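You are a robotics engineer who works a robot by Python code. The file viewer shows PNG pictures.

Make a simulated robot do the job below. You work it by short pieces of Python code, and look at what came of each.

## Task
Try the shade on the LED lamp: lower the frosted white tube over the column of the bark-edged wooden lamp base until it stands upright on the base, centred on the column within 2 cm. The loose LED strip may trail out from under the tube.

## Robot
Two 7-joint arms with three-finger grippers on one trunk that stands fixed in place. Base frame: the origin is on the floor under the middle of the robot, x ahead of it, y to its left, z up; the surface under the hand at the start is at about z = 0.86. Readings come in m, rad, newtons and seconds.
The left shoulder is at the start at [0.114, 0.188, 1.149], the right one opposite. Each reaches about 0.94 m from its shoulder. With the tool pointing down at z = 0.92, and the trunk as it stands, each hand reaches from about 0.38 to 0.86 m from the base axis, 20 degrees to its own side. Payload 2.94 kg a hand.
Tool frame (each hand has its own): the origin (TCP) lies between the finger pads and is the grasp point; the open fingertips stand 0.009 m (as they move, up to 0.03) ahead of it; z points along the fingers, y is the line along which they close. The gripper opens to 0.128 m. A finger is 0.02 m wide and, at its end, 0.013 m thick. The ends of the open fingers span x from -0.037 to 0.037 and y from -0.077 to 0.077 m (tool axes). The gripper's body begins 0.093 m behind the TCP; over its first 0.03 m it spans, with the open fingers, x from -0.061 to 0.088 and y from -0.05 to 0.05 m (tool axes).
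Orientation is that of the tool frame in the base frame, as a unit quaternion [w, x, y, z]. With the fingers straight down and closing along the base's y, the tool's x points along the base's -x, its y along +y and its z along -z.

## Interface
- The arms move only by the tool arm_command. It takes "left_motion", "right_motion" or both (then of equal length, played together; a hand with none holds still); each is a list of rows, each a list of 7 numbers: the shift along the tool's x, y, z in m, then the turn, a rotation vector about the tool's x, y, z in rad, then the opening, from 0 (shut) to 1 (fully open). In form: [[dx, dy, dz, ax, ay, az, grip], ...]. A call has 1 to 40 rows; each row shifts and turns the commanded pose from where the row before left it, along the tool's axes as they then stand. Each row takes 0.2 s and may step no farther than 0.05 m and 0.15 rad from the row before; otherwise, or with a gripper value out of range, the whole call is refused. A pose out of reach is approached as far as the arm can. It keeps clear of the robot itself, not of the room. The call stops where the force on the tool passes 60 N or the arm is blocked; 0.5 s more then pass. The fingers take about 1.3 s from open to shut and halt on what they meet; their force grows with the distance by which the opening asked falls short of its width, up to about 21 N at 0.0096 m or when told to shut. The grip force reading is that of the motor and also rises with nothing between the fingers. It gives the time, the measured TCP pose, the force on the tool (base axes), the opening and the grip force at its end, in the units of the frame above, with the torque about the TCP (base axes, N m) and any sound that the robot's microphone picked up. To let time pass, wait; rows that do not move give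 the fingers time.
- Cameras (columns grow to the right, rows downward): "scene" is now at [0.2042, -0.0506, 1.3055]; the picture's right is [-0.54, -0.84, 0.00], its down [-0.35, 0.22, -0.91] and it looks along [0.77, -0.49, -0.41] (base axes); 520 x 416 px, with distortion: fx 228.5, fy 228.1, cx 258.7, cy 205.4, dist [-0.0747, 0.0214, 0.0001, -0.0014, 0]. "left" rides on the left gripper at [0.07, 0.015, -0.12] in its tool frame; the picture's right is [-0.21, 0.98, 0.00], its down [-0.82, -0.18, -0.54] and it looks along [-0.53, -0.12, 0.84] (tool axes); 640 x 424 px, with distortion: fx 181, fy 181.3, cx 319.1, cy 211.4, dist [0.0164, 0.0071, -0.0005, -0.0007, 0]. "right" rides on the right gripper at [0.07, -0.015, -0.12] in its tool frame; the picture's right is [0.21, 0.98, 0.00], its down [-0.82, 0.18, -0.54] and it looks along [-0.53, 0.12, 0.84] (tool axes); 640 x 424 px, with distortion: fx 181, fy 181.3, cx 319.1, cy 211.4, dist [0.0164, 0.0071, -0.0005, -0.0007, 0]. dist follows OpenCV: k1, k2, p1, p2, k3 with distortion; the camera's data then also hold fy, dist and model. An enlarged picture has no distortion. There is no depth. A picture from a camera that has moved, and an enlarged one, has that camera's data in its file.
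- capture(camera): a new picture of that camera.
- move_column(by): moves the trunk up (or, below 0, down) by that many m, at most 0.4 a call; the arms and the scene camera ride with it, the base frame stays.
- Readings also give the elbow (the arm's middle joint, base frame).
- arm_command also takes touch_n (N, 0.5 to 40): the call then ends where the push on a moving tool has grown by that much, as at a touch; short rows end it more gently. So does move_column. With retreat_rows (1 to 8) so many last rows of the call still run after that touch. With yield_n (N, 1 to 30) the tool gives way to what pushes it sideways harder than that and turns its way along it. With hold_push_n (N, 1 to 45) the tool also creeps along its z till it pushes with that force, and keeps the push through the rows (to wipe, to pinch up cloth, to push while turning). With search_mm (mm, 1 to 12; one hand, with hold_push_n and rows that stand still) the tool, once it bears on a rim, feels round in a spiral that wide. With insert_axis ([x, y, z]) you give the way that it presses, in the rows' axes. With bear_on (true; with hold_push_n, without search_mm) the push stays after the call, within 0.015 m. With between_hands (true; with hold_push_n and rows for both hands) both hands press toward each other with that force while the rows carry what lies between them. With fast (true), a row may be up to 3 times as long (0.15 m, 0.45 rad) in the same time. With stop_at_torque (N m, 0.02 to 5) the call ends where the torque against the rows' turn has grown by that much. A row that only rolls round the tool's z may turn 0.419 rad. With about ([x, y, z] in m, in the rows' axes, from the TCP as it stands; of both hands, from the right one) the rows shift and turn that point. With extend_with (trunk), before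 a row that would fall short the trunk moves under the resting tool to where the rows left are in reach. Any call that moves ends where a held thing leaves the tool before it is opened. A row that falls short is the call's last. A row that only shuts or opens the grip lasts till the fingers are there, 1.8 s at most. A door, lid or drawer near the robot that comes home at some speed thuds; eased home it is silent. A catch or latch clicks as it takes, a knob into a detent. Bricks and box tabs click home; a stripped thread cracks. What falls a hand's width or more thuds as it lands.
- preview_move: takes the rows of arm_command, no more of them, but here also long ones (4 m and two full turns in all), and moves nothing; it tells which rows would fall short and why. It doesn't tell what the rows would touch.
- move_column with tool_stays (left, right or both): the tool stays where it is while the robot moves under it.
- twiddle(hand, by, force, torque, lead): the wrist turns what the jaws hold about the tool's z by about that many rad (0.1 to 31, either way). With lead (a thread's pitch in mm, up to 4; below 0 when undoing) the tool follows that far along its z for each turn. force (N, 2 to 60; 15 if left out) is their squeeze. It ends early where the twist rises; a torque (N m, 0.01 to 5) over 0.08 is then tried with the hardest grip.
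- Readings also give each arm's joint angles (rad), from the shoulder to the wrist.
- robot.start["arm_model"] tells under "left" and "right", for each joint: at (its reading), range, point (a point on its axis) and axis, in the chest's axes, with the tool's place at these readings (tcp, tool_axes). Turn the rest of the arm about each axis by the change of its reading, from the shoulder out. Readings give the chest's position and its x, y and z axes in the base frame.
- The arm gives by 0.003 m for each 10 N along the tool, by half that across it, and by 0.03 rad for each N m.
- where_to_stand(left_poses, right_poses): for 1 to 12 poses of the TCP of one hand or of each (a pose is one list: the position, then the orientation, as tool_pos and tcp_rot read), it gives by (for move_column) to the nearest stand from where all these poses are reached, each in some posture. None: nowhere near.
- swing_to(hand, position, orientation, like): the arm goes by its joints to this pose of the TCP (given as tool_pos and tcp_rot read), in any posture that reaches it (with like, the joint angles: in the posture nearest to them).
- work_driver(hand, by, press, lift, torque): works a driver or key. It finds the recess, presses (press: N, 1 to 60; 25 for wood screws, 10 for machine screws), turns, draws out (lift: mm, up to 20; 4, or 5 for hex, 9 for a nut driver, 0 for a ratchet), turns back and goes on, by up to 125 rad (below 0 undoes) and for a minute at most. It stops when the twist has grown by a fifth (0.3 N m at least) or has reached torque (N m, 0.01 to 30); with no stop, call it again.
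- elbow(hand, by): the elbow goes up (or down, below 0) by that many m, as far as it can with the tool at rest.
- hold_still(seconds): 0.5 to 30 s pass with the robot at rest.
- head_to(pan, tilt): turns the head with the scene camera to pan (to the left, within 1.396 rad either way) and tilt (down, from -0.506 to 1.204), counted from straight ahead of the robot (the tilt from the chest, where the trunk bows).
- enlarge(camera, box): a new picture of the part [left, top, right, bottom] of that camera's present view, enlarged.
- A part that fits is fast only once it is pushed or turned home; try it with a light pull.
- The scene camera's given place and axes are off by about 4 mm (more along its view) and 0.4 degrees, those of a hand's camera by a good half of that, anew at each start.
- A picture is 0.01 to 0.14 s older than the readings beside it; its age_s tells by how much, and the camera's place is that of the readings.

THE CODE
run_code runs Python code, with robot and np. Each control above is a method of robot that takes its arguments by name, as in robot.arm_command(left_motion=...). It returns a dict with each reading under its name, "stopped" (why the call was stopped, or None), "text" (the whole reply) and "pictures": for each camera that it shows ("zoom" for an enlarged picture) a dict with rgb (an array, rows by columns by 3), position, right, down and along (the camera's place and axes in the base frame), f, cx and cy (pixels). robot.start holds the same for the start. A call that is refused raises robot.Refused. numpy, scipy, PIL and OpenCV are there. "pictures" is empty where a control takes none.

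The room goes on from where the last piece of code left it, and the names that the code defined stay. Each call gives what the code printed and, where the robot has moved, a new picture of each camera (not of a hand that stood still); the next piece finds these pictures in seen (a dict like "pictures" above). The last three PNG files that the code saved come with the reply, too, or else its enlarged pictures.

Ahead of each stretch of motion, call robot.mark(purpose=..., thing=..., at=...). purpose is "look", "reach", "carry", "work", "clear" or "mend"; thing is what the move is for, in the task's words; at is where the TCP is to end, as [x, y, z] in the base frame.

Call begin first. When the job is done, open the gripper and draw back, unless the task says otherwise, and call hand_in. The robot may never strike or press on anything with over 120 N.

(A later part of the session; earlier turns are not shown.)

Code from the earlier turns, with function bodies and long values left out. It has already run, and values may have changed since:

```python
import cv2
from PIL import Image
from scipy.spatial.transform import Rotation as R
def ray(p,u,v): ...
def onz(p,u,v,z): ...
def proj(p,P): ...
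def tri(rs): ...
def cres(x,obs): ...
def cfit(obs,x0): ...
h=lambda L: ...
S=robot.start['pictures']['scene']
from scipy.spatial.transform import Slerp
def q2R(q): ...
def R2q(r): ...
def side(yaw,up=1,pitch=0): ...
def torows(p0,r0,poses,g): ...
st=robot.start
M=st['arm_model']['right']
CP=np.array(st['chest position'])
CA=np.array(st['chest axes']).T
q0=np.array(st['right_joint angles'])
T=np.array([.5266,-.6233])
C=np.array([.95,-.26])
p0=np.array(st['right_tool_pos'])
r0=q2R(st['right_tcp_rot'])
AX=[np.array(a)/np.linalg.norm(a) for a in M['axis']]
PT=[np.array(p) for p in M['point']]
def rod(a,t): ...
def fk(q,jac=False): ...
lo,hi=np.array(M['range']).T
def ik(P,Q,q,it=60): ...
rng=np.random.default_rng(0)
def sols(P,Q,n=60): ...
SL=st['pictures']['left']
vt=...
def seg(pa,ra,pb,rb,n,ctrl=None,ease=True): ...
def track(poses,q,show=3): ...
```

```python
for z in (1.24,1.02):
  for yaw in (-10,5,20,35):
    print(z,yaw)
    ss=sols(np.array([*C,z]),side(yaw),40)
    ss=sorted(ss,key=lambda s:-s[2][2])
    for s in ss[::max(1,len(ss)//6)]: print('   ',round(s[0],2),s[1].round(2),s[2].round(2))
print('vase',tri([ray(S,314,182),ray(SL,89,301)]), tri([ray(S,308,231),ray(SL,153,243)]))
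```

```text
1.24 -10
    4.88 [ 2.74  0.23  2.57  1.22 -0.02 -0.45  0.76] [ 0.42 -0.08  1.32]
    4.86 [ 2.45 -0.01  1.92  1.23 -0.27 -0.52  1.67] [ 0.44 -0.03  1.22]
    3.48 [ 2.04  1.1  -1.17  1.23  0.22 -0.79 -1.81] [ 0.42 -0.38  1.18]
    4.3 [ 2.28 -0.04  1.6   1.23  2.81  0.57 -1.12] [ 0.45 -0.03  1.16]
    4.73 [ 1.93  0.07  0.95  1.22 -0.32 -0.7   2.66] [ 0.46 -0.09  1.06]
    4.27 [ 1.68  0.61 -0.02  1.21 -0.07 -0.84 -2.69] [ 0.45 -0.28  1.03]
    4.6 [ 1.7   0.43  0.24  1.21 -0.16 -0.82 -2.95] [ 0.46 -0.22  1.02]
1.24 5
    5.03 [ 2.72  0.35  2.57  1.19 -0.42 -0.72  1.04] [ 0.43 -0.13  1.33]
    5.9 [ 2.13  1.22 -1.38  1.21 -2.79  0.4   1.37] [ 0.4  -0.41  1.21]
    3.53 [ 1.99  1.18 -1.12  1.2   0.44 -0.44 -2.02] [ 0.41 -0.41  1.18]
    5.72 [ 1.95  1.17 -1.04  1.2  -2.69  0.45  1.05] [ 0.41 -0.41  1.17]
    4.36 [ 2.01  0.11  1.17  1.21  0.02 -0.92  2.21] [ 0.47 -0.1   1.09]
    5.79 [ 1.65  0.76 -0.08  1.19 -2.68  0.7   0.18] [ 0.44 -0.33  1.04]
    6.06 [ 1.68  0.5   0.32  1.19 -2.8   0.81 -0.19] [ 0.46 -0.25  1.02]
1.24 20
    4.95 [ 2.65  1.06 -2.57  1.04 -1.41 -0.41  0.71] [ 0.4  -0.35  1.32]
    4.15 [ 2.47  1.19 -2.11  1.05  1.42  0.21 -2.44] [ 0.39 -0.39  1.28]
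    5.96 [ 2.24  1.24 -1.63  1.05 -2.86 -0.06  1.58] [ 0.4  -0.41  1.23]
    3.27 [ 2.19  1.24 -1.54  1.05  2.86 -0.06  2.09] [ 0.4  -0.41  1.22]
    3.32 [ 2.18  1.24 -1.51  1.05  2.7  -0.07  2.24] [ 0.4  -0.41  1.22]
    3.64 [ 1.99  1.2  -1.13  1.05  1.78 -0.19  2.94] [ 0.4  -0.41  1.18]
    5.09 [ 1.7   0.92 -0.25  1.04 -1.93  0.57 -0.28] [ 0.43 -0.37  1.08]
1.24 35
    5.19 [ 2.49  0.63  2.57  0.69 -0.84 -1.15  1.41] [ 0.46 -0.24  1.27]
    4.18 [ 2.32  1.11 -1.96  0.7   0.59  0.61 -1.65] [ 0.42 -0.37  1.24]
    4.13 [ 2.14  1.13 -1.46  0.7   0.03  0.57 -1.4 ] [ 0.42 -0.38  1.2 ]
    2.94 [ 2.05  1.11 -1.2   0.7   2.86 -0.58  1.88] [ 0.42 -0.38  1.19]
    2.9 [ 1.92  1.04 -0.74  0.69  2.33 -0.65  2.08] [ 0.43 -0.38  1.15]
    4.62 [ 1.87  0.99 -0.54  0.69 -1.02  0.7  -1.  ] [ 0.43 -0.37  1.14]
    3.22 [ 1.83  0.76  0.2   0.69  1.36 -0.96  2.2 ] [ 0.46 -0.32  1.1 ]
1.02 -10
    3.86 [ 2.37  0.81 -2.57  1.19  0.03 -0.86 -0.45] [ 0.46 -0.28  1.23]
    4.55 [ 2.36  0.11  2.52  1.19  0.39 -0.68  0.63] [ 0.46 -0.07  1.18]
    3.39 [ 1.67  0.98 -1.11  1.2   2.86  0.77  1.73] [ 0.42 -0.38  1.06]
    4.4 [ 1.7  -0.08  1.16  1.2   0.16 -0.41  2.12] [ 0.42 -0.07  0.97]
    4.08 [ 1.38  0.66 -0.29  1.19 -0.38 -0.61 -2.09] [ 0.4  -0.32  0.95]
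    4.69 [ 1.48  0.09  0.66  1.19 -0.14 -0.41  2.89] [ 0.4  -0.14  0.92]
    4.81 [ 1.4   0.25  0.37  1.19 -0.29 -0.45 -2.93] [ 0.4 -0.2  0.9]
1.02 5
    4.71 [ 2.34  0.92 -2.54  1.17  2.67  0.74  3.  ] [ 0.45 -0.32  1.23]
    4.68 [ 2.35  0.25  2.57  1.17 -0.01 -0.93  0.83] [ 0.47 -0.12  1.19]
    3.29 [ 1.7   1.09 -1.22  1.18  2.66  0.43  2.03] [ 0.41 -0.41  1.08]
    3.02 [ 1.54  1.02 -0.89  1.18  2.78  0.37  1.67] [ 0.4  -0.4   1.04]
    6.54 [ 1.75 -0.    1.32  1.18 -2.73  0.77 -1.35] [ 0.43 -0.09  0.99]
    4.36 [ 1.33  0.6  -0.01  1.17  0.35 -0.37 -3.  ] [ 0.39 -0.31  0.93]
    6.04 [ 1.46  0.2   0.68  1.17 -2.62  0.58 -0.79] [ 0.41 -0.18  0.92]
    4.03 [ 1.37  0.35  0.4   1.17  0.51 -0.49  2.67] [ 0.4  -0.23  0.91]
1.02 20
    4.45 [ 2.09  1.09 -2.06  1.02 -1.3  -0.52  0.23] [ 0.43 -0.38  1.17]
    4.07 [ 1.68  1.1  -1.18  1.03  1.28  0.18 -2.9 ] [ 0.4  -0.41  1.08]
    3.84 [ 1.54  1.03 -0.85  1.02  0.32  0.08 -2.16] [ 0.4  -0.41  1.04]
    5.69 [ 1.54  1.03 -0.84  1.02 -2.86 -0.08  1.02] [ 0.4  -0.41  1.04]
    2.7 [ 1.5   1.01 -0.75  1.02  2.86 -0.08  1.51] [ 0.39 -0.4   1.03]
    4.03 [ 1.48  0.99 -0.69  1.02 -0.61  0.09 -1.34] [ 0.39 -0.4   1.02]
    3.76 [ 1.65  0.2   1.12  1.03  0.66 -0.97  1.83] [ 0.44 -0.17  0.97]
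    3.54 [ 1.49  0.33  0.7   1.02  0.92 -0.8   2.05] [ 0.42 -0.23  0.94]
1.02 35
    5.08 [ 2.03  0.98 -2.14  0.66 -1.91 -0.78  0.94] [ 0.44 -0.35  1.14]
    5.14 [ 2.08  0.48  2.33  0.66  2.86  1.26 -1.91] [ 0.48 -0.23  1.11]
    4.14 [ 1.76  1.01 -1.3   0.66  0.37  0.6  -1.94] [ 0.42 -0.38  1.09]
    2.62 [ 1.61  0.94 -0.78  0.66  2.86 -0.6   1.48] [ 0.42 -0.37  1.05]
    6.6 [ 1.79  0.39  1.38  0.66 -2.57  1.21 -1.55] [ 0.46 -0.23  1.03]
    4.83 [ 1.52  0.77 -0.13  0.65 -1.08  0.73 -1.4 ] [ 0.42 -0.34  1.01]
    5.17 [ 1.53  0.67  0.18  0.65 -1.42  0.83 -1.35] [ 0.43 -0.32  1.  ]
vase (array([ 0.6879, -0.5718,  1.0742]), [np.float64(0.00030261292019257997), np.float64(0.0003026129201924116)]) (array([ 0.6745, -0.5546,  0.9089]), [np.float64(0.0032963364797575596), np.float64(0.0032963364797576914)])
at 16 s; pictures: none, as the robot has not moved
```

```python
Zv=robot.enlarge(camera='scene',box=[265,168,360,245])['pictures']['zoom']
Lv=robot.enlarge(camera='left',box=[40,220,190,325])['pictures']['zoom']
Rv=robot.enlarge(camera='right',box=[150,200,295,300])['pictures']['zoom']
for yaw in (-70,-60,-50,-40,-30,-20):
  for ye in (-10,5,20):
    Q=side(yaw);d=Q.apply([0,0,1]);G=np.array([*T,.975])
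    pre=np.array([*T,1.12])-.04*d
    Qp=side(yaw,1,10)
    A=seg(p0,r0,pre,Qp,6,ease=False);B=seg(pre,Qp,G,Q,1)
    rest=seg(G,Q,G+[0,0,.05],Q,1)+seg(G+[0,0,.05],Q,[*C,1.23],side(ye),6,ctrl=[.55,-.35,1.15],ease=False)+[(np.array([*C,1.01]),side(ye))]
    pv=robot.preview_move(right_motion=torows(p0,r0,A+B+rest,1))
    print(yaw,ye,pv['text'][:150])
print(pv)
```

```text
-70 -10 right hand would fall short: row 14, 15 (row 14: joint 2 at its end (1 is at the shoulder); short by 0.083 m and 0.105 rad; another posture of the arm
-70 5 right hand would fall short: row 14, 15 (row 14: joint 2 at its end (1 is at the shoulder); short by 0.038 m and 0.07 rad; another posture of the arm 
-70 20 right hand would fall short: row 14, 15 (row 14: joint 2 at its end (1 is at the shoulder); short by 0.029 m and 0.052 rad; another posture of the arm
-60 -10 right hand would fall short: row 14 (row 14: the arm would meet the robot's body; short by 0.077 m and 0.087 rad; another posture of the arm reaches t
-60 5 right hand would fall short: row 14, 15 (row 14: joint 2 at its end (1 is at the shoulder); short by 0.038 m and 0.052 rad; another posture of the arm
-60 20 right hand would fall short: row 14, 15 (row 14: joint 2 at its end (1 is at the shoulder); short by 0.03 m and 0.052 rad; another posture of the arm 
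-50 -10 right hand would fall short: row 14 (row 14: the arm would meet the robot's body; short by 0.077 m and 0.07 rad; another posture of the arm reaches th
-50 5 right hand would fall short: row 14 (row 14: the arm would meet the robot's body; short by 0.066 m and 0.087 rad; another posture of the arm reaches t
-50 20 right hand would fall short: row 14, 15 (row 14: joint 2 at its end (1 is at the shoulder); short by 0.031 m and 0.052 rad; another posture of the arm
-40 -10 right hand would fall short: row 14 (row 14: the arm would meet the robot's body; short by 0.098 m and 0.052 rad; another posture of the arm reaches t
-40 5 right hand would fall short: row 14 (row 14: the arm would meet the robot's body; short by 0.087 m and 0.07 rad; another posture of the arm reaches th
-40 20 right hand would fall short: row 14, 15 (row 14: the arm would meet the robot's body; short by 0.119 m and 0.157 rad; another posture of the arm reach
-30 -10 right hand would fall short: row 14 (row 14: the arm would meet the robot's body; short by 0.097 m and 0.035 rad; another posture of the arm reaches t
-30 5 right hand would fall short: row 14 (row 14: the arm would meet the robot's body; short by 0.088 m and 0.07 rad; another posture of the arm reaches th
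-30 20 right hand would fall short: row 13, 14, 15 (row 13: the arm would meet the robot's body; short by 0.009 m and 0.017 rad; another posture of the arm r
-20 -10 right hand would fall short: row 6, 7, 14 (row 6: the arm would meet the robot's body; short by 0.027 m and 0.454 rad; another posture of the arm reac
-20 5 right hand would fall short: row 6, 7, 14 (row 6: the arm would meet the robot's body; short by 0.027 m and 0.454 rad; another posture of the arm reac
-20 20 right hand would fall short: row 6, 7, 13, 14, 15 (row 6: the arm would meet the robot's body; short by 0.027 m and 0.454 rad; another posture of the 
{'stopped': None, 'text': "right hand would fall short: row 6, 7, 13, 14, 15 (row 6: the arm would meet the robot's body; short by 0.027 m and 0.454 rad; another posture of the arm reaches the last pose; with extend_with the robot looks for a place from which the rows are in reach)", 'right hand would fall short': "row 6, 7, 13, 14, 15 (row 6: the arm would meet the robot's body; short by 0.027 m and 0.454 rad; another posture of the arm reaches the last pose; with extend_with the robot looks for a place from which the rows are in reach)", 'pictures': {}}
at 21 s; pictures: scene, 018_zoom.png, 019_zoom.png, 020_zoom.png
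```

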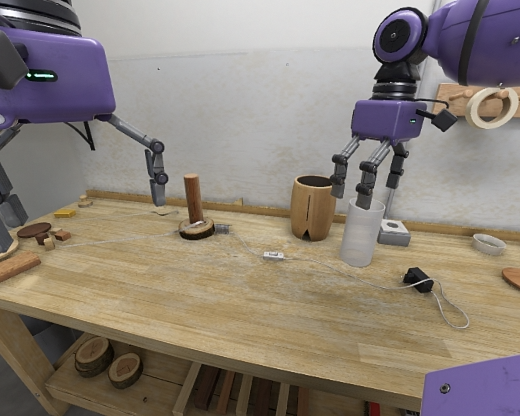

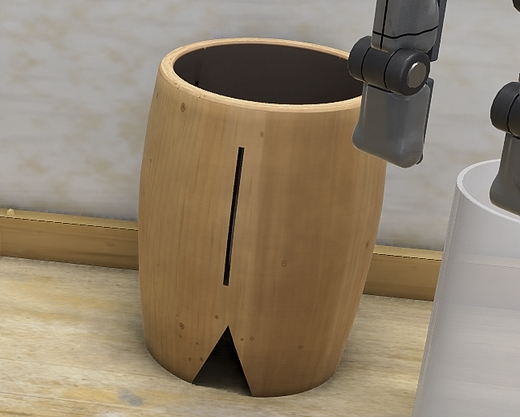

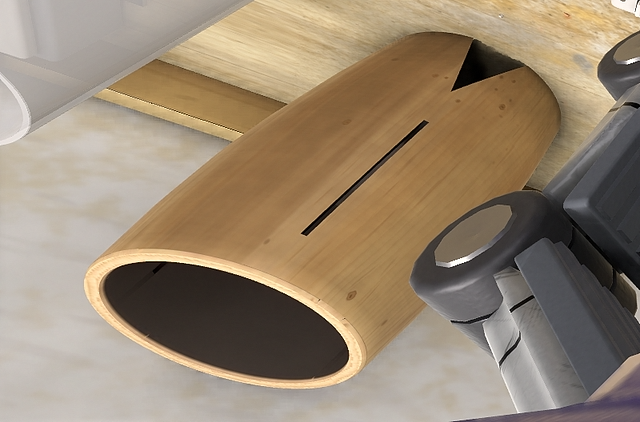

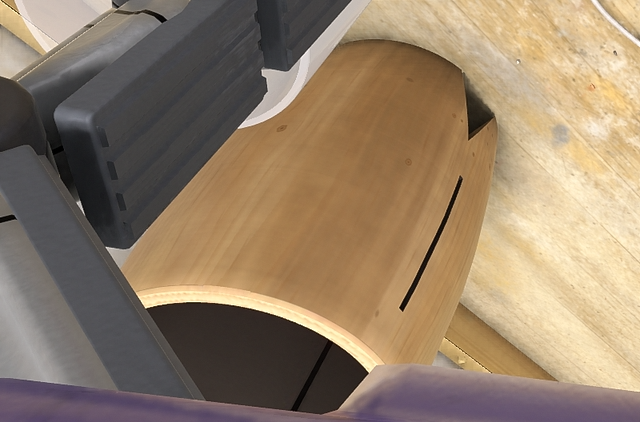

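```python
for a,b,c in [((241,148),(304,234),(403,309)),((227,284),(426,122),(461,177)),((228,325),(452,91),(469,139)),((252,396),(473,39),(463,72)),((192,383),(526,66),(494,115))]:
    P,e=tri([ray(Zv,*a),ray(Lv,*b),ray(Rv,*c)]);print(P,np.array(e))
vt=[(Zv,[(160,68),(175,48),(230,38),(300,41),(175,88),(230,108),(290,114),(345,109)]),(Lv,[(84,283),(100,258),(150,248),(230,261),(310,293),(365,350),(350,380),(300,389),(200,372),(120,333)]),(Rv,[(140,290),(200,284),(270,293),(330,320),(380,361)])]
print(cfit(vt,[.70,-.59,1.07,.07]))
Tt=np.array([*T,0])
def handpts(P,Qm):
    L=[[x,y,z] for x in (-.037,0,.037) for y in (-.077,-.064,.064,.077) for z in (.012,-.03,-.06)]+[[x,y,z] for x in (-.061,0,.088) for y in (-.05,0,.05) for z in (-.093,-.12,-.17)]
    return P+np.array(L)@Qm.T
def cyl(p,c,r,top):
    dr=np.hypot(*(p[:,:2]-c).T)-r;dz=p[:,2]-top
    return np.where((dr<0)&(dz<0),np.maximum(dr,dz),np.hypot(np.maximum(dr,0),np.maximum(dz,0))).min()
for yaw,back,z in ((-50,.05,1.13),(-40,.05,1.13),(-40,.09,1.08),(-30,.09,1.08),(-15,.09,1.08),(-50,.09,1.08)):
    Q=side(yaw);d=Q.apply([0,0,1]);pre=np.array([*T,z])-back*d
    ss=[s for s in sols(pre,Q,80) if s[1][1]<1.6]
    print(yaw,back,z)
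    ss=sorted(ss,key=lambda s:-s[2][2])
    for s in ss[::max(1,len(ss)//8)]:
        path=[fk(q0+(s[1]-q0)*t) for t in np.linspace(0,1,21)]
        cl=min(cyl(handpts(a,b),T,.048,1.045) for a,b,c in path)
        ps=np.array([a for a,b,c in path]);u=(pre-p0)/np.linalg.norm(pre-p0)
        print('  ',round(s[0],2),s[1].round(2),s[2].round(2),'clear',round(cl,3),'dev',np.linalg.norm(np.cross(ps-p0,u),axis=1).max().round(2),'zmin',ps[:,2].min().round(2))
```

```text
[ 0.6757 -0.5457  1.037 ] [0.0014 0.0023 0.001 ]
[ 0.6751 -0.5445  0.9467] [0.0015 0.0024 0.0009]
[ 0.6733 -0.5481  0.9167] [0.002  0.0024 0.0008]
[ 0.6637 -0.5666  0.8637] [0.0012 0.0025 0.0015]
[ 0.697  -0.5453  0.8623] [0.0017 0.0022 0.0009]
(array([ 0.7132, -0.603 ,  1.0632,  0.0714]), np.float64(0.004151700809937964))
-50 0.05 1.13
   4.43 [ 2.95  0.62  2.35  2.38  0.16 -1.29  0.48] [ 0.37 -0.22  1.41] clear 0.055 dev 0.56 zmin 1.13
   4.4 [ 2.68  0.37  2.21  2.39  0.14 -1.23  0.9 ] [ 0.43 -0.14  1.32] clear 0.055 dev 0.51 zmin 1.13
   4.09 [-1.15  1.59  1.44  2.31  0.03 -1.45 -1.22] [ 0.06 -0.55  1.24] clear 0.007 dev 0.18 zmin 0.98
   3.85 [-0.8   1.55  1.19  2.32  0.02 -1.45 -1.35] [ 0.05 -0.56  1.2 ] clear -0.007 dev 0.17 zmin 0.99
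   3.67 [-0.2   1.38  0.82  2.34 -0.02 -1.46 -1.69] [ 0.05 -0.56  1.09] clear -0.009 dev 0.16 zmin 1.02
   3.72 [-0.01  1.26  0.74  2.35 -0.05 -1.45 -1.86] [ 0.05 -0.55  1.04] clear -0.005 dev 0.17 zmin 1.02
   4.45 [ 1.56  0.07  1.37  2.41 -0.09 -1.19  2.31] [ 0.41 -0.14  0.93] clear 0.055 dev 0.32 zmin 1.13
   4.04 [ 0.38  0.93  0.7   2.37 -0.12 -1.41 -2.33] [ 0.1  -0.49  0.91] clear 0.019 dev 0.2 zmin 1.04
   4.59 [ 1.02  0.32  0.97  2.39 -0.16 -1.27  3.  ] [ 0.29 -0.28  0.82] clear 0.055 dev 0.27 zmin 1.11
   4.59 [ 1.02  0.32  0.97  2.39 -0.16 -1.27  3.  ] [ 0.29 -0.28  0.82] clear 0.055 dev 0.27 zmin 1.11
   4.68 [ 0.83  0.48  0.86  2.39 -0.17 -1.32 -3.  ] [ 0.23 -0.35  0.82] clear 0.055 dev 0.25 zmin 1.09
-40 0.05 1.13
   4.46 [ 2.97  0.74  2.24  2.37 -0.14 -1.45  0.52] [ 0.36 -0.26  1.41] clear 0.051 dev 0.58 zmin 1.13
   4.17 [-1.15  1.44  1.39  2.32 -0.09 -1.15 -1.17] [ 0.01 -0.54  1.25] clear -0.007 dev 0.21 zmin 0.95
   4.06 [-0.98  1.42  1.29  2.33 -0.07 -1.15 -1.27] [-0.   -0.55  1.22] clear -0.017 dev 0.2 zmin 0.96
   3.87 [-0.57  1.33  1.07  2.34 -0.02 -1.14 -1.54] [-0.01 -0.55  1.14] clear -0.026 dev 0.2 zmin 0.98
   3.83 [-0.3   1.23  0.95  2.34  0.02 -1.14 -1.77] [-0.01 -0.55  1.07] clear -0.018 dev 0.21 zmin 1.0
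   3.94 [ 0.08  1.01  0.87  2.36  0.09 -1.16 -2.18] [ 0.03 -0.52  0.96] clear -0.002 dev 0.22 zmin 1.02
   4.32 [ 1.16  0.3   1.22  2.4   0.17 -1.37  2.68] [ 0.33 -0.26  0.84] clear 0.055 dev 0.26 zmin 1.13
   4.4 [ 0.91  0.42  1.08  2.39  0.17 -1.32  3.  ] [ 0.25 -0.33  0.82] clear 0.055 dev 0.24 zmin 1.11
   4.41 [ 0.9   0.42  1.08  2.39  0.17 -1.32  3.  ] [ 0.25 -0.33  0.82] clear 0.055 dev 0.24 zmin 1.11
-40 0.09 1.08
   4.46 [ 2.97  0.93  2.36  2.47 -0.13 -1.66  0.32] [ 0.35 -0.33  1.4 ] clear 0.048 dev 0.57 zmin 1.08
   3.99 [-0.85  1.38  1.03  2.44 -0.24 -1.25 -1.23] [-0.01 -0.55  1.19] clear 0.013 dev 0.17 zmin 0.93
   3.91 [-0.56  1.26  0.89  2.45 -0.2  -1.21 -1.46] [-0.03 -0.55  1.12] clear 0.002 dev 0.19 zmin 0.94
   4.29 [ 1.78  0.11  1.81  2.51  0.27 -1.52  1.87] [ 0.44 -0.14  0.99] clear 0.053 dev 0.26 zmin 1.08
   6.81 [ 1.38  0.07  1.53  2.51 -2.85  1.4  -0.85] [ 0.37 -0.16  0.87] clear 0.053 dev 0.33 zmin 1.08
   4.65 [ 0.57  0.38  0.98  2.49  0.15 -1.16 -3.  ] [ 0.13 -0.34  0.79] clear 0.01 dev 0.25 zmin 1.06
   4.65 [ 0.57  0.38  0.98  2.49  0.15 -1.16 -3.  ] [ 0.13 -0.34  0.79] clear 0.01 dev 0.25 zmin 1.06
   4.65 [ 0.57  0.38  0.98  2.49  0.15 -1.16 -3.  ] [ 0.13 -0.34  0.79] clear 0.01 dev 0.25 zmin 1.06
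   4.51 [ 0.77  0.25  1.1   2.5   0.21 -1.21  3.  ] [ 0.19 -0.28  0.78] clear 0.047 dev 0.25 zmin 1.08
-30 0.09 1.08
   4.51 [ 2.97  1.02  2.2   2.4  -0.45 -1.73  0.35] [ 0.33 -0.36  1.39] clear 0.053 dev 0.6 zmin 1.08
   4.33 [ 2.47  0.69  2.17  2.41 -0.16 -1.92  0.93] [ 0.45 -0.27  1.27] clear 0.05 dev 0.46 zmin 1.08
   4.2 [-0.95  1.24  1.07  2.38 -0.4  -0.9  -1.11] [-0.07 -0.53  1.2 ] clear -0.009 dev 0.21 zmin 0.92
   4.08 [-0.56  1.07  0.96  2.39 -0.19 -0.8  -1.55] [-0.09 -0.52  1.09] clear -0.019 dev 0.24 zmin 0.94
   4.17 [-0.1   0.78  0.94  2.41  0.2  -0.8  -2.29] [-0.06 -0.47  0.93] clear -0.009 dev 0.26 zmin 0.98
   4.25 [ 0.03  0.69  0.97  2.42  0.31 -0.85 -2.51] [-0.03 -0.45  0.89] clear -0.006 dev 0.26 zmin 1.0
   6.52 [ 1.09  0.24  1.47  2.44 -2.57  1.48 -0.61] [ 0.29 -0.25  0.82] clear 0.053 dev 0.31 zmin 1.08
   6.43 [ 0.95  0.26  1.39  2.44 -2.56  1.39 -0.48] [ 0.25 -0.27  0.8 ] clear 0.053 dev 0.31 zmin 1.08
   4.35 [ 0.61  0.36  1.2   2.43  0.57 -1.18  3.  ] [ 0.14 -0.33  0.79] clear 0.039 dev 0.23 zmin 1.08
-15 0.09 1.08
   5.57 [ 2.65  1.03  2.09  2.21  2.49  2.01 -2.5 ] [ 0.38 -0.37  1.32] clear 0.053 dev 0.75 zmin 1.03
   3.98 [-0.79  1.04  1.05  2.21  2.45  0.31  2.19] [-0.12 -0.51  1.14] clear -0.016 dev 0.29 zmin 0.98
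   3.7 [-0.64  0.97  1.04  2.21  2.86  0.24  1.7 ] [-0.13 -0.5   1.1 ] clear -0.008 dev 0.26 zmin 1.02
   3.7 [-0.64  0.97  1.04  2.21  2.86  0.24  1.7 ] [-0.13 -0.5   1.1 ] clear -0.008 dev 0.26 zmin 1.02
   6.17 [-0.5   0.9   1.04  2.22 -2.86  0.24  1.07] [-0.12 -0.49  1.05] clear -0.01 dev 0.28 zmin 1.08
   4.43 [-0.15  0.72  1.1   2.23  0.98 -0.5  -2.97] [-0.08 -0.46  0.93] clear -0.017 dev 0.26 zmin 1.01
   3.98 [ 1.33  0.46  1.76  2.24  0.75 -1.91  2.25] [ 0.37 -0.31  0.89] clear 0.053 dev 0.18 zmin 1.08
   4.17 [ 0.18  0.57  1.21  2.23  1.09 -0.84  3.  ] [-0.   -0.42  0.85] clear 0.015 dev 0.23 zmin 1.06
-50 0.09 1.08
   4.42 [ 2.89  0.74  2.51  2.48  0.24 -1.53  0.4 ] [ 0.38 -0.26  1.39] clear 0.026 dev 0.52 zmin 1.08
   4.41 [ 2.38  0.17  2.21  2.5   0.28 -1.31  1.2 ] [ 0.46 -0.09  1.2 ] clear 0.053 dev 0.38 zmin 1.08
   4.41 [ 2.28  0.11  2.13  2.51  0.27 -1.27  1.33] [ 0.46 -0.08  1.16] clear 0.053 dev 0.36 zmin 1.08
   3.67 [-0.37  1.44  0.73  2.44 -0.15 -1.57 -1.46] [ 0.04 -0.56  1.12] clear 0.013 dev 0.12 zmin 0.98
   4.04 [ 0.2   0.91  0.6   2.47 -0.25 -1.43 -2.13] [ 0.05 -0.49  0.91] clear 0.01 dev 0.2 zmin 0.99
   4.68 [ 0.97  0.09  1.03  2.51 -0.14 -1.15  2.91] [ 0.26 -0.2   0.79] clear 0.053 dev 0.27 zmin 1.08
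   4.71 [ 0.91  0.13  0.98  2.5  -0.16 -1.16  3.  ] [ 0.24 -0.23  0.79] clear 0.053 dev 0.27 zmin 1.08
   4.71 [ 0.91  0.13  0.98  2.5  -0.16 -1.16  3.  ] [ 0.24 -0.23  0.79] clear 0.053 dev 0.27 zmin 1.08
   4.71 [ 0.91  0.13  0.98  2.5  -0.16 -1.16  3.  ] [ 0.24 -0.23  0.79] clear 0.053 dev 0.27 zmin 1.08
at 21 s; pictures: none, as the robot has not moved
```

```python
import time
V=np.array([.712,-.605])
def bez(ps,t):
    ps=[np.array(p,float) for p in ps]
    while len(ps)>1: ps=[(1-t)*a+t*b for a,b in zip(ps,ps[1:])]
    return ps[0]
t0=time.time()
for yaw in (-55,-45,-35):
  for ye in (-15,0,15):
   for name,c1,c2 in (('low',[.55,-.42,1.0],[.8,-.33,1.1]),('mid',[.53,-.45,1.1],[.72,-.33,1.25]),('high',[.52,-.6,1.25],[.7,-.5,1.25])):
    Q=side(yaw);d=Q.apply([0,0,1]);G=np.array([*T,.975])
    pre=np.array([*T,1.10])-.06*d
    Qp=side(yaw,1,10)
    A=seg(p0,r0,pre,Qp,8,ease=False);B=seg(pre,Qp,G,Q,3)
    rest=[(bez([G+[0,0,.03],c1,c2,[*C,1.23]],t),side(yaw+(ye-yaw)*t)) for t in np.linspace(0,1,20)]+[(np.array([*C,z]),side(ye)) for z in np.linspace(1.2,1.01,6)]
    pv=robot.preview_move(right_motion=torows(p0,r0,A+B+rest,1))
    print(yaw,ye,name,pv['text'][27:150])
print(time.time()-t0)
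print(robot.where_to_stand(right_poses=[[*T,.975,*R2q(side(-45))],[*C,1.23,*R2q(side(5))],[*C,1.01,*R2q(side(5))]])['text'])
```

```text
-55 -15 low : row 29, 31, 32 (row 29: the arm would meet the robot's body; short by 0.012 m and 0.017 rad; another posture of the arm r
-55 -15 mid : row 29, 30, 31, 32, 33, 34, 35, 36, 37 (row 29: joint 2 at its end (1 is at the shoulder); short by 0.015 m and 0.017 rad
-55 -15 high : row 30, 31, 32, 33, 34, 35, 36, 37 (row 30: joint 2 at its end (1 is at the shoulder); short by 0.032 m and 0.017 rad; an
-55 0 low : row 30, 31 (row 30: the arm would meet the robot's body; short by 0.036 m and 0.052 rad; another posture of the arm reach
-55 0 mid : row 30, 31, 32, 33, 34, 35, 36, 37 (row 30: joint 2 at its end (1 is at the shoulder); short by 0.008 m and 0.017 rad; an
-55 0 high : row 31, 32, 33, 34, 35, 36, 37 (row 31: joint 2 at its end (1 is at the shoulder); short by 0.046 m and 0.035 rad; anothe
-55 15 low : row 29, 31, 32 (row 29: the arm would meet the robot's body; short by 0.01 m and 0.017 rad; another posture of the arm re
-55 15 mid : row 31, 32, 33, 34, 35, 36, 37 (row 31: joint 2 at its end (1 is at the shoulder); short by 0.031 m and 0.052 rad; anothe
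-55 15 high : row 31, 32, 33, 34, 35, 36, 37 (row 31: joint 2 at its end (1 is at the shoulder); short by 0.034 m and 0.035 rad; anothe
-45 -15 low : row 29, 31, 32 (row 29: the arm would meet the robot's body; short by 0.035 m and 0.035 rad; another posture of the arm r
-45 -15 mid : row 29, 30, 31, 32 (row 29: the arm would meet the robot's body; short by 0.036 m and 0.035 rad; another posture of the a
-45 -15 high : row 30, 31, 32, 33, 34, 35, 36, 37 (row 30: joint 2 at its end (1 is at the shoulder); short by 0.029 m and 0.017 rad; an
-45 0 low : row 29, 31 (row 29: the arm would meet the robot's body; short by 0.02 m and 0.017 rad; another posture of the arm reache
-45 0 mid : row 29, 31 (row 29: the arm would meet the robot's body; short by 0.012 m and 0.017 rad; another posture of the arm reach
-45 0 high : row 31, 32, 33, 34, 35, 36, 37 (row 31: joint 2 at its end (1 is at the shoulder); short by 0.044 m and 0.035 rad; anothe
-45 15 low : row 29, 31, 32 (row 29: the arm would meet the robot's body; short by 0.034 m and 0.052 rad; another posture of the arm r
-45 15 mid : row 29, 31, 32 (row 29: the arm would meet the robot's body; short by 0.012 m and 0.017 rad; another posture of the arm r
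-45 15 high : row 31, 32, 33, 34, 35, 36, 37 (row 31: joint 2 at its end (1 is at the shoulder); short by 0.034 m and 0.035 rad; anothe
-35 -15 low : row 28, 31, 32 (row 28: the arm would meet the robot's body; short by 0.01 m and 0.0 rad; another posture of the arm reac
-35 -15 mid : row 28, 30, 31, 32 (row 28: the arm would meet the robot's body; short by 0.011 m and 0.0 rad; another posture of the arm
-35 -15 high : row 29, 31, 32 (row 29: the arm would meet the robot's body; short by 0.021 m and 0.0 rad; another posture of the arm rea
-35 0 low : row 29, 31 (row 29: the arm would meet the robot's body; short by 0.035 m and 0.035 rad; another posture of the arm reach
-35 0 mid : row 29, 31 (row 29: the arm would meet the robot's body; short by 0.023 m and 0.017 rad; another posture of the arm reach
-35 0 high : row 31, 32, 33, 34, 35, 36, 37 (row 31: joint 2 at its end (1 is at the shoulder); short by 0.044 m and 0.035 rad; anothe
-35 15 low : row 28, 31, 32 (row 28: the arm would meet the robot's body; short by 0.035 m and 0.052 rad; another posture of the arm r
-35 15 mid : row 28, 31, 32 (row 28: the arm would meet the robot's body; short by 0.021 m and 0.035 rad; another posture of the arm r
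-35 15 high : row 31, 32, 33, 34, 35, 36, 37 (row 31: joint 2 at its end (1 is at the shoulder); short by 0.034 m and 0.017 rad; anothe
71.92937064170837
by: None
at 25 s; pictures: scene
```

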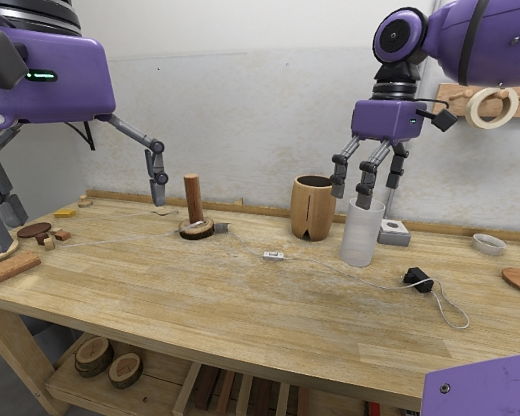

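```python
t0=time.time()
def wts(*ps): return robot.where_to_stand(right_poses=[[*map(float,P),*R2q(Q)] for P,Q in ps])['text']
print('grasp',wts(([*T,.975],side(-45))))
for z in (1.01,1.15,1.2,1.23):
  for ye in (-10,5,20):
    print(z,ye,wts(([*C,z],side(ye))))
print(time.time()-t0)
```

```text
grasp by: 0.0
1.01 -10 by: -0.3
1.01 5 by: -0.1
1.01 20 by: -0.2
1.15 -10 by: 0.0
1.15 5 by: 0.0
1.15 20 by: 0.0
1.2 -10 by: 0.1
1.2 5 by: 0.0
1.2 20 by: 0.0
1.23 -10 by: 0.1
1.23 5 by: 0.1
1.23 20 by: 0.1
19.57558512687683
at 29 s; pictures: scene
```

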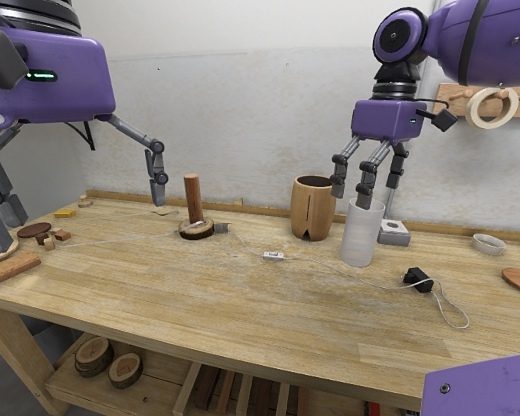

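```python
def trk(poses,q):
    out=[]
    for P,Q in poses:
        q,e,pts=ik(P,Q,q,15);out.append((q,e,pts))
    return out
for yaw in (-55,-45,-35):
  for ye in (0,):
   for name,c1,c2 in (('low',[.55,-.42,1.0],[.8,-.33,1.1]),('mid',[.53,-.45,1.1],[.72,-.33,1.25]),('high',[.52,-.6,1.25],[.7,-.5,1.25])):
    Q=side(yaw);d=Q.apply([0,0,1]);G=np.array([*T,.975])
    pre=np.array([*T,1.10])-.06*d
    Qp=side(yaw,1,10)
    A=seg(p0,r0,pre,Qp,40,ease=False);B=seg(pre,Qp,G,Q,15)
    rest=[(bez([G+[0,0,.03],c1,c2,[*C,1.23]],t),side(yaw+(ye-yaw)*t)) for t in np.linspace(0,1,60)]
    o=trk(A+B+rest,q0)
    print(yaw,name)
    for i in (39,54,75,95,105,114): print('    ',i,o[i][0].round(2),round(o[i][1],3),o[i][2][3].round(2))
```

```text
-55 low
     39 [ 0.62  2.55 -0.66  2.38  0.44 -1.26 -0.63] 0.0 [ 0.15 -0.42  1.4 ]
     54 [ 0.27  1.91 -0.39  2.09 -0.08 -1.58 -0.81] 0.0 [ 0.17 -0.54  1.21]
     75 [ 0.66  1.58 -0.34  2.26 -0.21 -1.53 -1.39] 0.0 [ 0.19 -0.55  1.1 ]
     95 [ 1.25  1.28 -0.51  1.91 -0.07 -1.15 -1.8 ] 0.0 [ 0.31 -0.49  1.05]
     105 [ 1.52  1.16 -0.59  1.6   0.09 -0.89 -1.99] 0.0 [ 0.37 -0.44  1.07]
     114 [ 1.79  1.05 -0.71  1.23  0.33 -0.62 -2.23] 0.0 [ 0.42 -0.39  1.12]
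-55 mid
     39 [ 0.62  2.55 -0.66  2.38  0.44 -1.26 -0.63] 0.0 [ 0.15 -0.42  1.4 ]
     54 [ 0.27  1.91 -0.39  2.09 -0.08 -1.58 -0.81] 0.0 [ 0.17 -0.54  1.21]
     75 [ 0.38  2.31 -0.23  2.34  0.16 -1.44 -0.79] 0.0 [ 0.2  -0.47  1.34]
     95 [ 0.08  2.53  0.26  1.95  0.27 -0.99 -0.83] 0.0 [ 0.26 -0.4   1.38]
     105 [-0.27  2.57  0.64  1.54  0.23 -0.71 -0.96] 0.006 [ 0.32 -0.39  1.33]
     114 [-0.79  2.57  1.32  1.02  0.23 -0.39 -1.36] 0.104 [ 0.36 -0.39  1.25]
-55 high
     39 [ 0.62  2.55 -0.66  2.38  0.44 -1.26 -0.63] 0.0 [ 0.15 -0.42  1.4 ]
     54 [ 0.27  1.91 -0.39  2.09 -0.08 -1.58 -0.81] 0.0 [ 0.17 -0.54  1.21]
     75 [ 0.67  2.57 -0.7   2.19  0.05 -1.01 -0.55] 0.0 [ 0.14 -0.42  1.41]
     95 [ 0.34  2.52 -0.14  1.86  0.09 -0.73 -0.66] 0.0 [ 0.21 -0.41  1.39]
     105 [-0.12  2.57  0.36  1.52  0.09 -0.58 -0.72] 0.004 [ 0.29 -0.39  1.35]
     114 [-0.75  2.57  1.23  1.02  0.21 -0.39 -1.28] 0.109 [ 0.36 -0.39  1.25]
-45 low
     39 [ 0.83  2.57 -0.95  2.41  0.14 -1.09 -0.6 ] 0.0 [ 0.1  -0.43  1.4 ]
     54 [ 0.67  2.02 -0.94  2.13 -0.24 -1.43 -0.64] 0.0 [ 0.17 -0.53  1.24]
     75 [ 0.86  1.82 -0.7   2.28 -0.2  -1.41 -1.11] 0.0 [ 0.19 -0.54  1.18]
     95 [ 1.34  1.41 -0.69  1.92 -0.04 -1.08 -1.65] 0.0 [ 0.3 -0.5  1.1]
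     105 [ 1.6   1.24 -0.75  1.6   0.11 -0.84 -1.87] 0.0 [ 0.37 -0.45  1.1 ]
     114 [ 1.85  1.1  -0.86  1.23  0.32 -0.6  -2.11] 0.0 [ 0.42 -0.4   1.14]
-45 mid
     39 [ 0.83  2.57 -0.95  2.41  0.14 -1.09 -0.6 ] 0.0 [ 0.1  -0.43  1.4 ]
     54 [ 0.67  2.02 -0.94  2.13 -0.24 -1.43 -0.64] 0.0 [ 0.17 -0.53  1.24]
     75 [ 0.82  2.17 -0.62  2.38 -0.01 -1.31 -0.93] 0.0 [ 0.16 -0.51  1.3 ]
     95 [ 1.3   1.48 -0.43  2.03  0.19 -1.15 -1.85] 0.0 [ 0.28 -0.51  1.12]
     105 [ 1.57  1.24 -0.56  1.68  0.23 -0.93 -2.07] 0.0 [ 0.36 -0.46  1.1 ]
     114 [ 1.78  1.04 -0.68  1.23  0.33 -0.63 -2.26] 0.0 [ 0.42 -0.39  1.11]
-45 high
     39 [ 0.83  2.57 -0.95  2.41  0.14 -1.09 -0.6 ] 0.0 [ 0.1  -0.43  1.4 ]
     54 [ 0.67  2.02 -0.94  2.13 -0.24 -1.43 -0.64] 0.0 [ 0.17 -0.53  1.24]
     75 [ 0.82  2.52 -0.84  2.19 -0.14 -0.91 -0.52] 0.0 [ 0.11 -0.44  1.39]
     95 [ 0.38  2.45 -0.14  1.86  0.02 -0.67 -0.69] 0.0 [ 0.2  -0.44  1.38]
     105 [-0.11  2.57  0.34  1.52  0.03 -0.56 -0.66] 0.004 [ 0.29 -0.39  1.36]
     114 [-0.74  2.57  1.22  1.02  0.21 -0.39 -1.27] 0.11 [ 0.36 -0.39  1.25]
-35 low
     39 [ 1.14  2.57 -1.27  2.39 -0.17 -0.89 -0.62] 0.001 [ 0.05 -0.45  1.38]
     54 [ 1.09  2.07 -1.43  2.12 -0.49 -1.27 -0.53] 0.0 [ 0.15 -0.54  1.25]
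     75 [ 1.26  1.92 -1.19  2.3  -0.31 -1.27 -0.97] 0.0 [ 0.18 -0.54  1.22]
     95 [ 1.59  1.54 -1.06  1.93 -0.04 -1.   -1.43] 0.0 [ 0.3  -0.51  1.15]
     105 [ 1.79  1.35 -1.08  1.61  0.1  -0.79 -1.65] 0.0 [ 0.36 -0.46  1.15]
     114 [ 2.    1.17 -1.15  1.23  0.3  -0.56 -1.87] 0.0 [ 0.41 -0.4   1.18]
-35 mid
     39 [ 1.14  2.57 -1.27  2.39 -0.17 -0.89 -0.62] 0.001 [ 0.05 -0.45  1.38]
     54 [ 1.09  2.07 -1.43  2.12 -0.49 -1.27 -0.53] 0.0 [ 0.15 -0.54  1.25]
     75 [ 1.26  2.17 -1.08  2.39 -0.16 -1.14 -0.95] 0.0 [ 0.12 -0.52  1.29]
     95 [ 1.54  1.66 -0.79  2.04  0.2  -1.02 -1.63] 0.0 [ 0.26 -0.52  1.18]
     105 [ 1.73  1.37 -0.85  1.69  0.26 -0.86 -1.87] 0.0 [ 0.35 -0.47  1.15]
     114 [ 1.89  1.12 -0.93  1.23  0.32 -0.59 -2.05] 0.0 [ 0.42 -0.4   1.15]
-35 high
     39 [ 1.14  2.57 -1.27  2.39 -0.17 -0.89 -0.62] 0.001 [ 0.05 -0.45  1.38]
     54 [ 1.09  2.07 -1.43  2.12 -0.49 -1.27 -0.53] 0.0 [ 0.15 -0.54  1.25]
     75 [ 1.18  2.43 -1.08  2.17 -0.28 -0.75 -0.64] 0.0 [ 0.07 -0.48  1.35]
     95 [ 0.48  2.08  0.05  1.86  0.19 -0.64 -1.27] 0.0 [ 0.19 -0.51  1.28]
     105 [-0.19  2.47  0.51  1.51  0.05 -0.53 -0.83] 0.0 [ 0.29 -0.42  1.33]
     114 [-0.74  2.57  1.21  1.02  0.21 -0.39 -1.26] 0.111 [ 0.36 -0.39  1.25]
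at 29 s; pictures: none, as the robot has not moved
```

```python
yaw=-50
Q=side(yaw);d=Q.apply([0,0,1]);G=np.array([*T,.975])
pre=np.array([*T,1.10])-.06*d
Qp=side(yaw,1,10)
A=seg(p0,r0,pre,Qp,4,ease=False);B=seg(pre,Qp,G,Q,1)
for ye in (-15,5,25):
  for x in (.85,.9,.95,1.0):
    rest=[(bez([G+[0,0,.03],[.55,-.42,1.0],[.8,-.33,1.02],[x,-.26,1.02]],t),side(yaw+(ye-yaw)*t)) for t in np.linspace(0,1,15)]+[(np.array([x,-.26,z]),side(ye)) for z in np.linspace(1.04,1.32,15)]
    pv=robot.preview_move(right_motion=torows(p0,r0,A+B+rest,1))
    print(ye,x,pv['text'][:200])
```

```text
-15 0.85 right hand would fall short: row 32, 34, 35 (row 32: the arm would meet the robot's body; short by 0.021 m and 0.0 rad; another posture of the arm reaches the last pose; with extend_with the robot loo
-15 0.9 right hand would fall short: row 29, 32, 33, 34, 35 (row 29: the arm would meet the robot's body; short by 0.019 m and 0.0 rad; the last pose is in reach with the trunk moved by 0.1 m; with extend_wit
-15 0.95 right hand would fall short: row 26, 29, 30, 31, 32, 33, 34, 35 (row 26: the arm would meet the robot's body; short by 0.01 m and 0.0 rad; the last pose is in reach with the trunk moved by 0.1 m; with
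-15 1.0 right hand would fall short: row 20, 23, 24, 25, 26, 27, 28, 29, 30, 31, 32, 33, 34, 35 (row 20: the arm would meet the robot's body; short by 0.034 m and 0.035 rad; no clear posture reaches the last 
5 0.85 right hand would fall short: row 30, 35 (row 30: the arm would meet the robot's body; short by 0.02 m and 0.0 rad; the last pose is in reach with the trunk moved by 0.05 m; with extend_with the robot 
5 0.9 right hand would fall short: row 27, 33, 34, 35 (row 27: the arm would meet the robot's body; short by 0.019 m and 0.0 rad; the last pose is in reach with the trunk moved by 0.05 m; with extend_with t
5 0.95 right hand would fall short: row 23, 30, 31, 32, 33, 34, 35 (row 23: the arm would meet the robot's body; short by 0.01 m and 0.0 rad; the last pose is in reach with the trunk moved by 0.1 m; with ext
5 1.0 right hand would fall short: row 20, 24, 25, 26, 27, 28, 29, 30, 31, 32, 33, 34, 35 (row 20: the arm would meet the robot's body; short by 0.011 m and 0.017 rad; no clear posture reaches the last pose
25 0.85 right hand would fall short: row 26, 32, 33, 34, 35 (row 26: the arm would meet the robot's body; short by 0.01 m and 0.0 rad; another posture of the arm reaches the last pose; with extend_with the ro
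25 0.9 right hand would fall short: row 25, 33, 34, 35 (row 25: the arm would meet the robot's body; short by 0.009 m and 0.0 rad; another posture of the arm reaches the last pose; with extend_with the robot
25 0.95 right hand would fall short: row 24, 29, 30, 31, 32, 33, 34, 35 (row 24: the arm would meet the robot's body; short by 0.008 m and 0.0 rad; the last pose is in reach with the trunk moved by 0.15 m; wi
25 1.0 right hand would fall short: row 20, 21, 22, 23, 24, 25, 26, 27, 28, 29, 30, 31, 32, 33, 34, 35 (row 20: the arm would meet the robot's body; short by 0.017 m and 0.035 rad; no clear posture reaches t
at 33 s; pictures: scene
```

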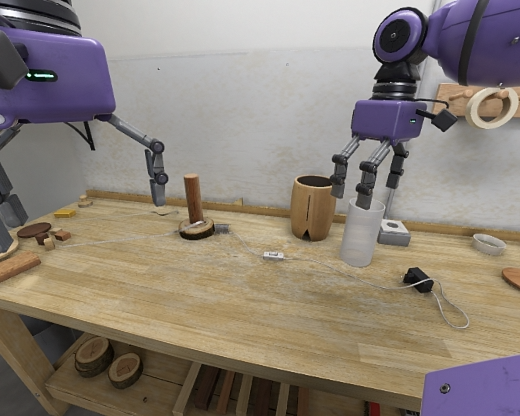

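```python
def prof(n,a=.2):
    t=(np.arange(n)+.5)/n;v=np.minimum(1,np.minimum(t/a,(1-t)/a));return np.cumsum(v)/v.sum()
def curve(ctrl,ra,rb,n,a=.2):
    sl=Slerp([0,1],R.concatenate([ra,rb]));return [(bez(ctrl,t),sl(min(t,1))) for t in prof(n,a)]
yaw=-48
Qg=side(yaw);d=Qg.apply([0,0,1]);G=np.array([*T,.968])
pre=np.array([*T,1.05])-.07*d
A=curve([p0,np.array([*T,1.17])-.09*d,pre],r0,Qg,26)
rowsA=torows(p0,r0,A,1)
print(np.abs(np.array(rowsA)).max(0),np.linalg.norm(np.array(rowsA)[:,3:6],axis=1).max())
o=trk(A,q0)
for (P,Q),(q,e,pts) in list(zip(A,o))[::2]+[(A[-1],o[-1])]:
    hp=handpts(P,Q.as_matrix());print(P.round(3),round(cyl(hp,T,.048,1.045),3),round(cyl(hp,V,.085,1.07),3),q.round(2),round(e,3))
B=curve([pre,G],Qg,Qg,8)
print(robot.preview_move(right_motion=torows(p0,r0,A+B,1))['text'])
```

```text
[0.0089 0.0094 0.0078 0.0828 0.0369 0.0829 1.    ] 0.12281235797489444
[ 0.423 -0.45   1.155] 0.12 0.192 [ 1.11  2.4  -0.46  1.79  2.28 -1.61  0.13] 0.0
[ 0.427 -0.458  1.156] 0.119 0.186 [ 1.06  2.39 -0.4   1.78  2.23 -1.64  0.09] 0.0
[ 0.433 -0.473  1.157] 0.119 0.174 [ 0.95  2.38 -0.3   1.77  2.11 -1.68 -0.01] 0.0
[ 0.44  -0.49   1.155] 0.119 0.16 [ 0.85  2.39 -0.21  1.8   1.97 -1.7  -0.13] 0.0
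[ 0.447 -0.506  1.151] 0.115 0.147 [ 0.78  2.41 -0.18  1.86  1.82 -1.67 -0.24] 0.0
[ 0.453 -0.521  1.145] 0.108 0.133 [ 0.73  2.44 -0.19  1.96  1.66 -1.63 -0.32] 0.0
[ 0.459 -0.533  1.136] 0.098 0.119 [ 0.7   2.46 -0.23  2.06  1.48 -1.57 -0.38] 0.0
[ 0.464 -0.544  1.125] 0.084 0.105 [ 0.67  2.48 -0.29  2.18  1.27 -1.51 -0.4 ] 0.0
[ 0.469 -0.553  1.111] 0.067 0.093 [ 0.62  2.51 -0.37  2.28  1.03 -1.46 -0.39] 0.0
[ 0.473 -0.561  1.095] 0.049 0.088 [ 0.54  2.52 -0.46  2.36  0.74 -1.45 -0.36] 0.0
[ 0.476 -0.567  1.076] 0.038 0.091 [ 0.43  2.51 -0.54  2.41  0.43 -1.48 -0.32] 0.0
[ 0.479 -0.57   1.06 ] 0.038 0.096 [ 0.32  2.49 -0.6   2.41  0.19 -1.52 -0.32] 0.0
[ 0.48  -0.571  1.051] 0.038 0.098 [ 0.26  2.48 -0.62  2.4   0.07 -1.55 -0.32] 0.0
[ 0.48  -0.571  1.05 ] 0.038 0.099 [ 0.25  2.47 -0.62  2.4   0.05 -1.55 -0.32] 0.0
every row is in reach
at 36 s; pictures: scene
```

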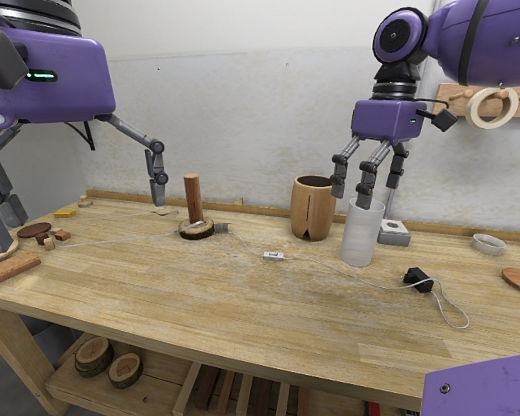

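```python
robot.mark(purpose='reach',thing='frosted white tube',at=[float(x) for x in G])
r=robot.arm_command(right_motion=rowsA)
print(r['text'])
cp,cq=A[-1]
```

```text
clock: 41.7
left_tool_pos: [0.4879, -0.0183, 1.1969]
left_tcp_rot: [-0.001, 0.0, 1.0, 0.0]
left_ft_force: [0.5, -0.1, 0.1]
left_moment: [0.0, -0.03, 0.0]
left_width: 0.1282
left_finger_force: 0.1
left_joint angles: [2.386, 0.859, -0.958, 1.684, -1.15, 2.009, -1.625]
left_elbow: [0.4447, 0.2785, 1.2815]
right_tool_pos: [0.4808, -0.5712, 1.0484]
right_tcp_rot: [0.287, 0.646, -0.289, 0.646]
right_ft_force: [0.2, -0.4, 0.6]
right_moment: [-0.04, 0.03, 0.01]
right_width: 0.128
right_finger_force: 0.0
right_joint angles: [0.466, 2.337, -0.73, 2.409, -0.002, -1.564, -0.497]
right_elbow: [0.1817, -0.4765, 1.3426]
right joints allow a turn about the tool's z of: [3.84, -2.793]
trunk travel left (down, up): [-0.343, 0.204]
chest position: [0.0666, -0.0002, 1.1365]
chest axes: [[0.8446, 0.0, -0.5353], [0.0, 1.0, 0.0], [0.5353, 0.0, 0.8446]]
head pan, tilt: [-0.572, 0.428]
at 42 s; pictures: scene, right
```

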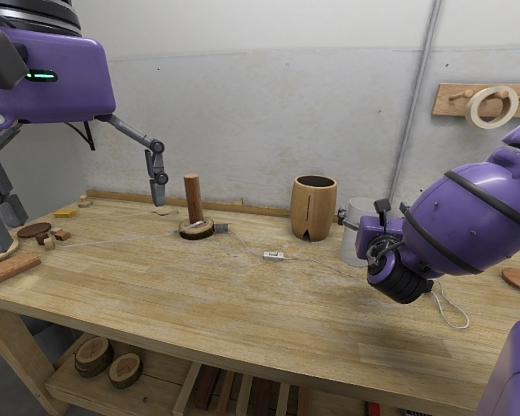

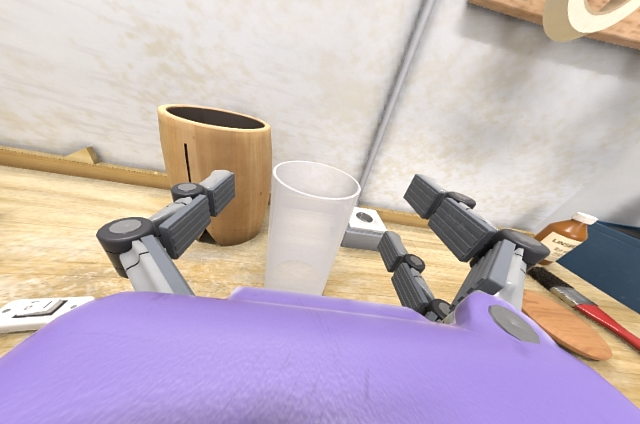

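```python
R2=robot.enlarge(camera='right',box=[255,140,375,220])['pictures']['zoom']
def circ(c,z,rad,n=72):
    a=np.linspace(0,2*np.pi,n,endpoint=False);return np.c_[c[0]+rad*np.cos(a),c[1]+rad*np.sin(a),np.full(n,z)]
def overlay(p,sets,name,k=2):
    im=np.ascontiguousarray(cv2.resize(p['rgb'],None,fx=k,fy=k,interpolation=cv2.INTER_CUBIC))
    for pts,col in sets:
        for u,v in proj(p,pts):
            if abs(u)<1e4 and abs(v)<1e4: cv2.circle(im,(int(round((u+.5)*k-.5)),int(round((v+.5)*k-.5))),2,col,-1)
    Image.fromarray(im).save(name)
overlay(R2,[(circ(T,1.0446,.048),(255,0,0))],'a.png')
```

```text
at 45 s; pictures: a.png
```

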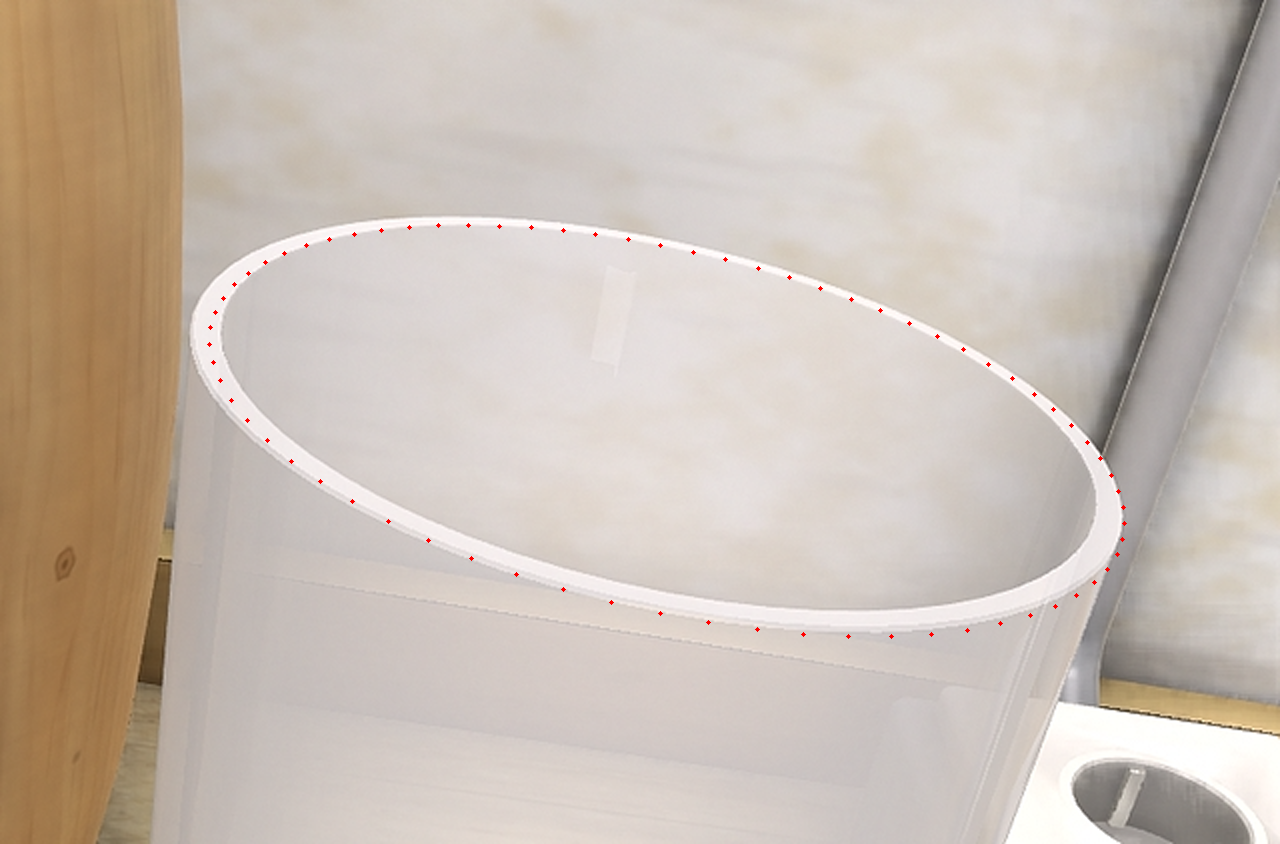

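```python
T=np.array([.5274,-.6228]);G=np.array([*T,.968])
B=curve([cp,np.array([*T,.985])-.055*d,G],cq,Qg,10,.25)
rowsB=torows(cp,cq,B,1)
print(robot.preview_move(right_motion=rowsB)['text'])
r=robot.arm_command(right_motion=rowsB);cp,cq=B[-1]
def show(r): print(r['stopped'],{k:v for k,v in r.items() if k.startswith('right') or 'sound' in k or k.startswith('chest p')})
show(r)
if r['stopped'] is None and np.linalg.norm(np.array(r['right_tool_pos'])-G)<.004:
    GR=.695
    r=robot.arm_command(right_motion=[[0,0,0,0,0,0,.8],[0,0,0,0,0,0,GR],[0,0,0,0,0,0,GR]]);show(r)
```

```text
every row is in reach
None {'right_tool_pos': [0.5279, -0.6223, 0.9674], 'right_tcp_rot': [0.288, 0.645, -0.29, 0.646], 'right_ft_force': [0.9, 0.0, -0.1], 'right_moment': [-0.01, 0.01, 0.0], 'right_width': 0.128, 'right_finger_force': 0.1, 'right_joint angles': [0.372, 1.972, -0.609, 2.098, -0.183, -1.485, -0.681], 'right_elbow': [0.1747, -0.5363, 1.228], "right joints allow a turn about the tool's z of": [3.665, -2.967], 'chest position': [0.0666, -0.0003, 1.1365]}
None {'right_tool_pos': [0.5279, -0.6222, 0.9676], 'right_tcp_rot': [0.287, 0.646, -0.288, 0.646], 'right_ft_force': [-0.2, -0.5, 0.3], 'right_mean force': [-0.07, 0.22, 0.08], 'right_moment': [-0.08, 0.06, -0.01], 'right_width': 0.0953, 'right_finger_force': 12.3, 'right_joint angles': [0.372, 1.972, -0.609, 2.098, -0.183, -1.485, -0.682], 'right_elbow': [0.1747, -0.5363, 1.228], "right joints allow a turn about the tool's z of": [3.665, -2.967], 'chest position': [0.0666, -0.0002, 1.1365]}
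at 52 s; pictures: scene, right
```

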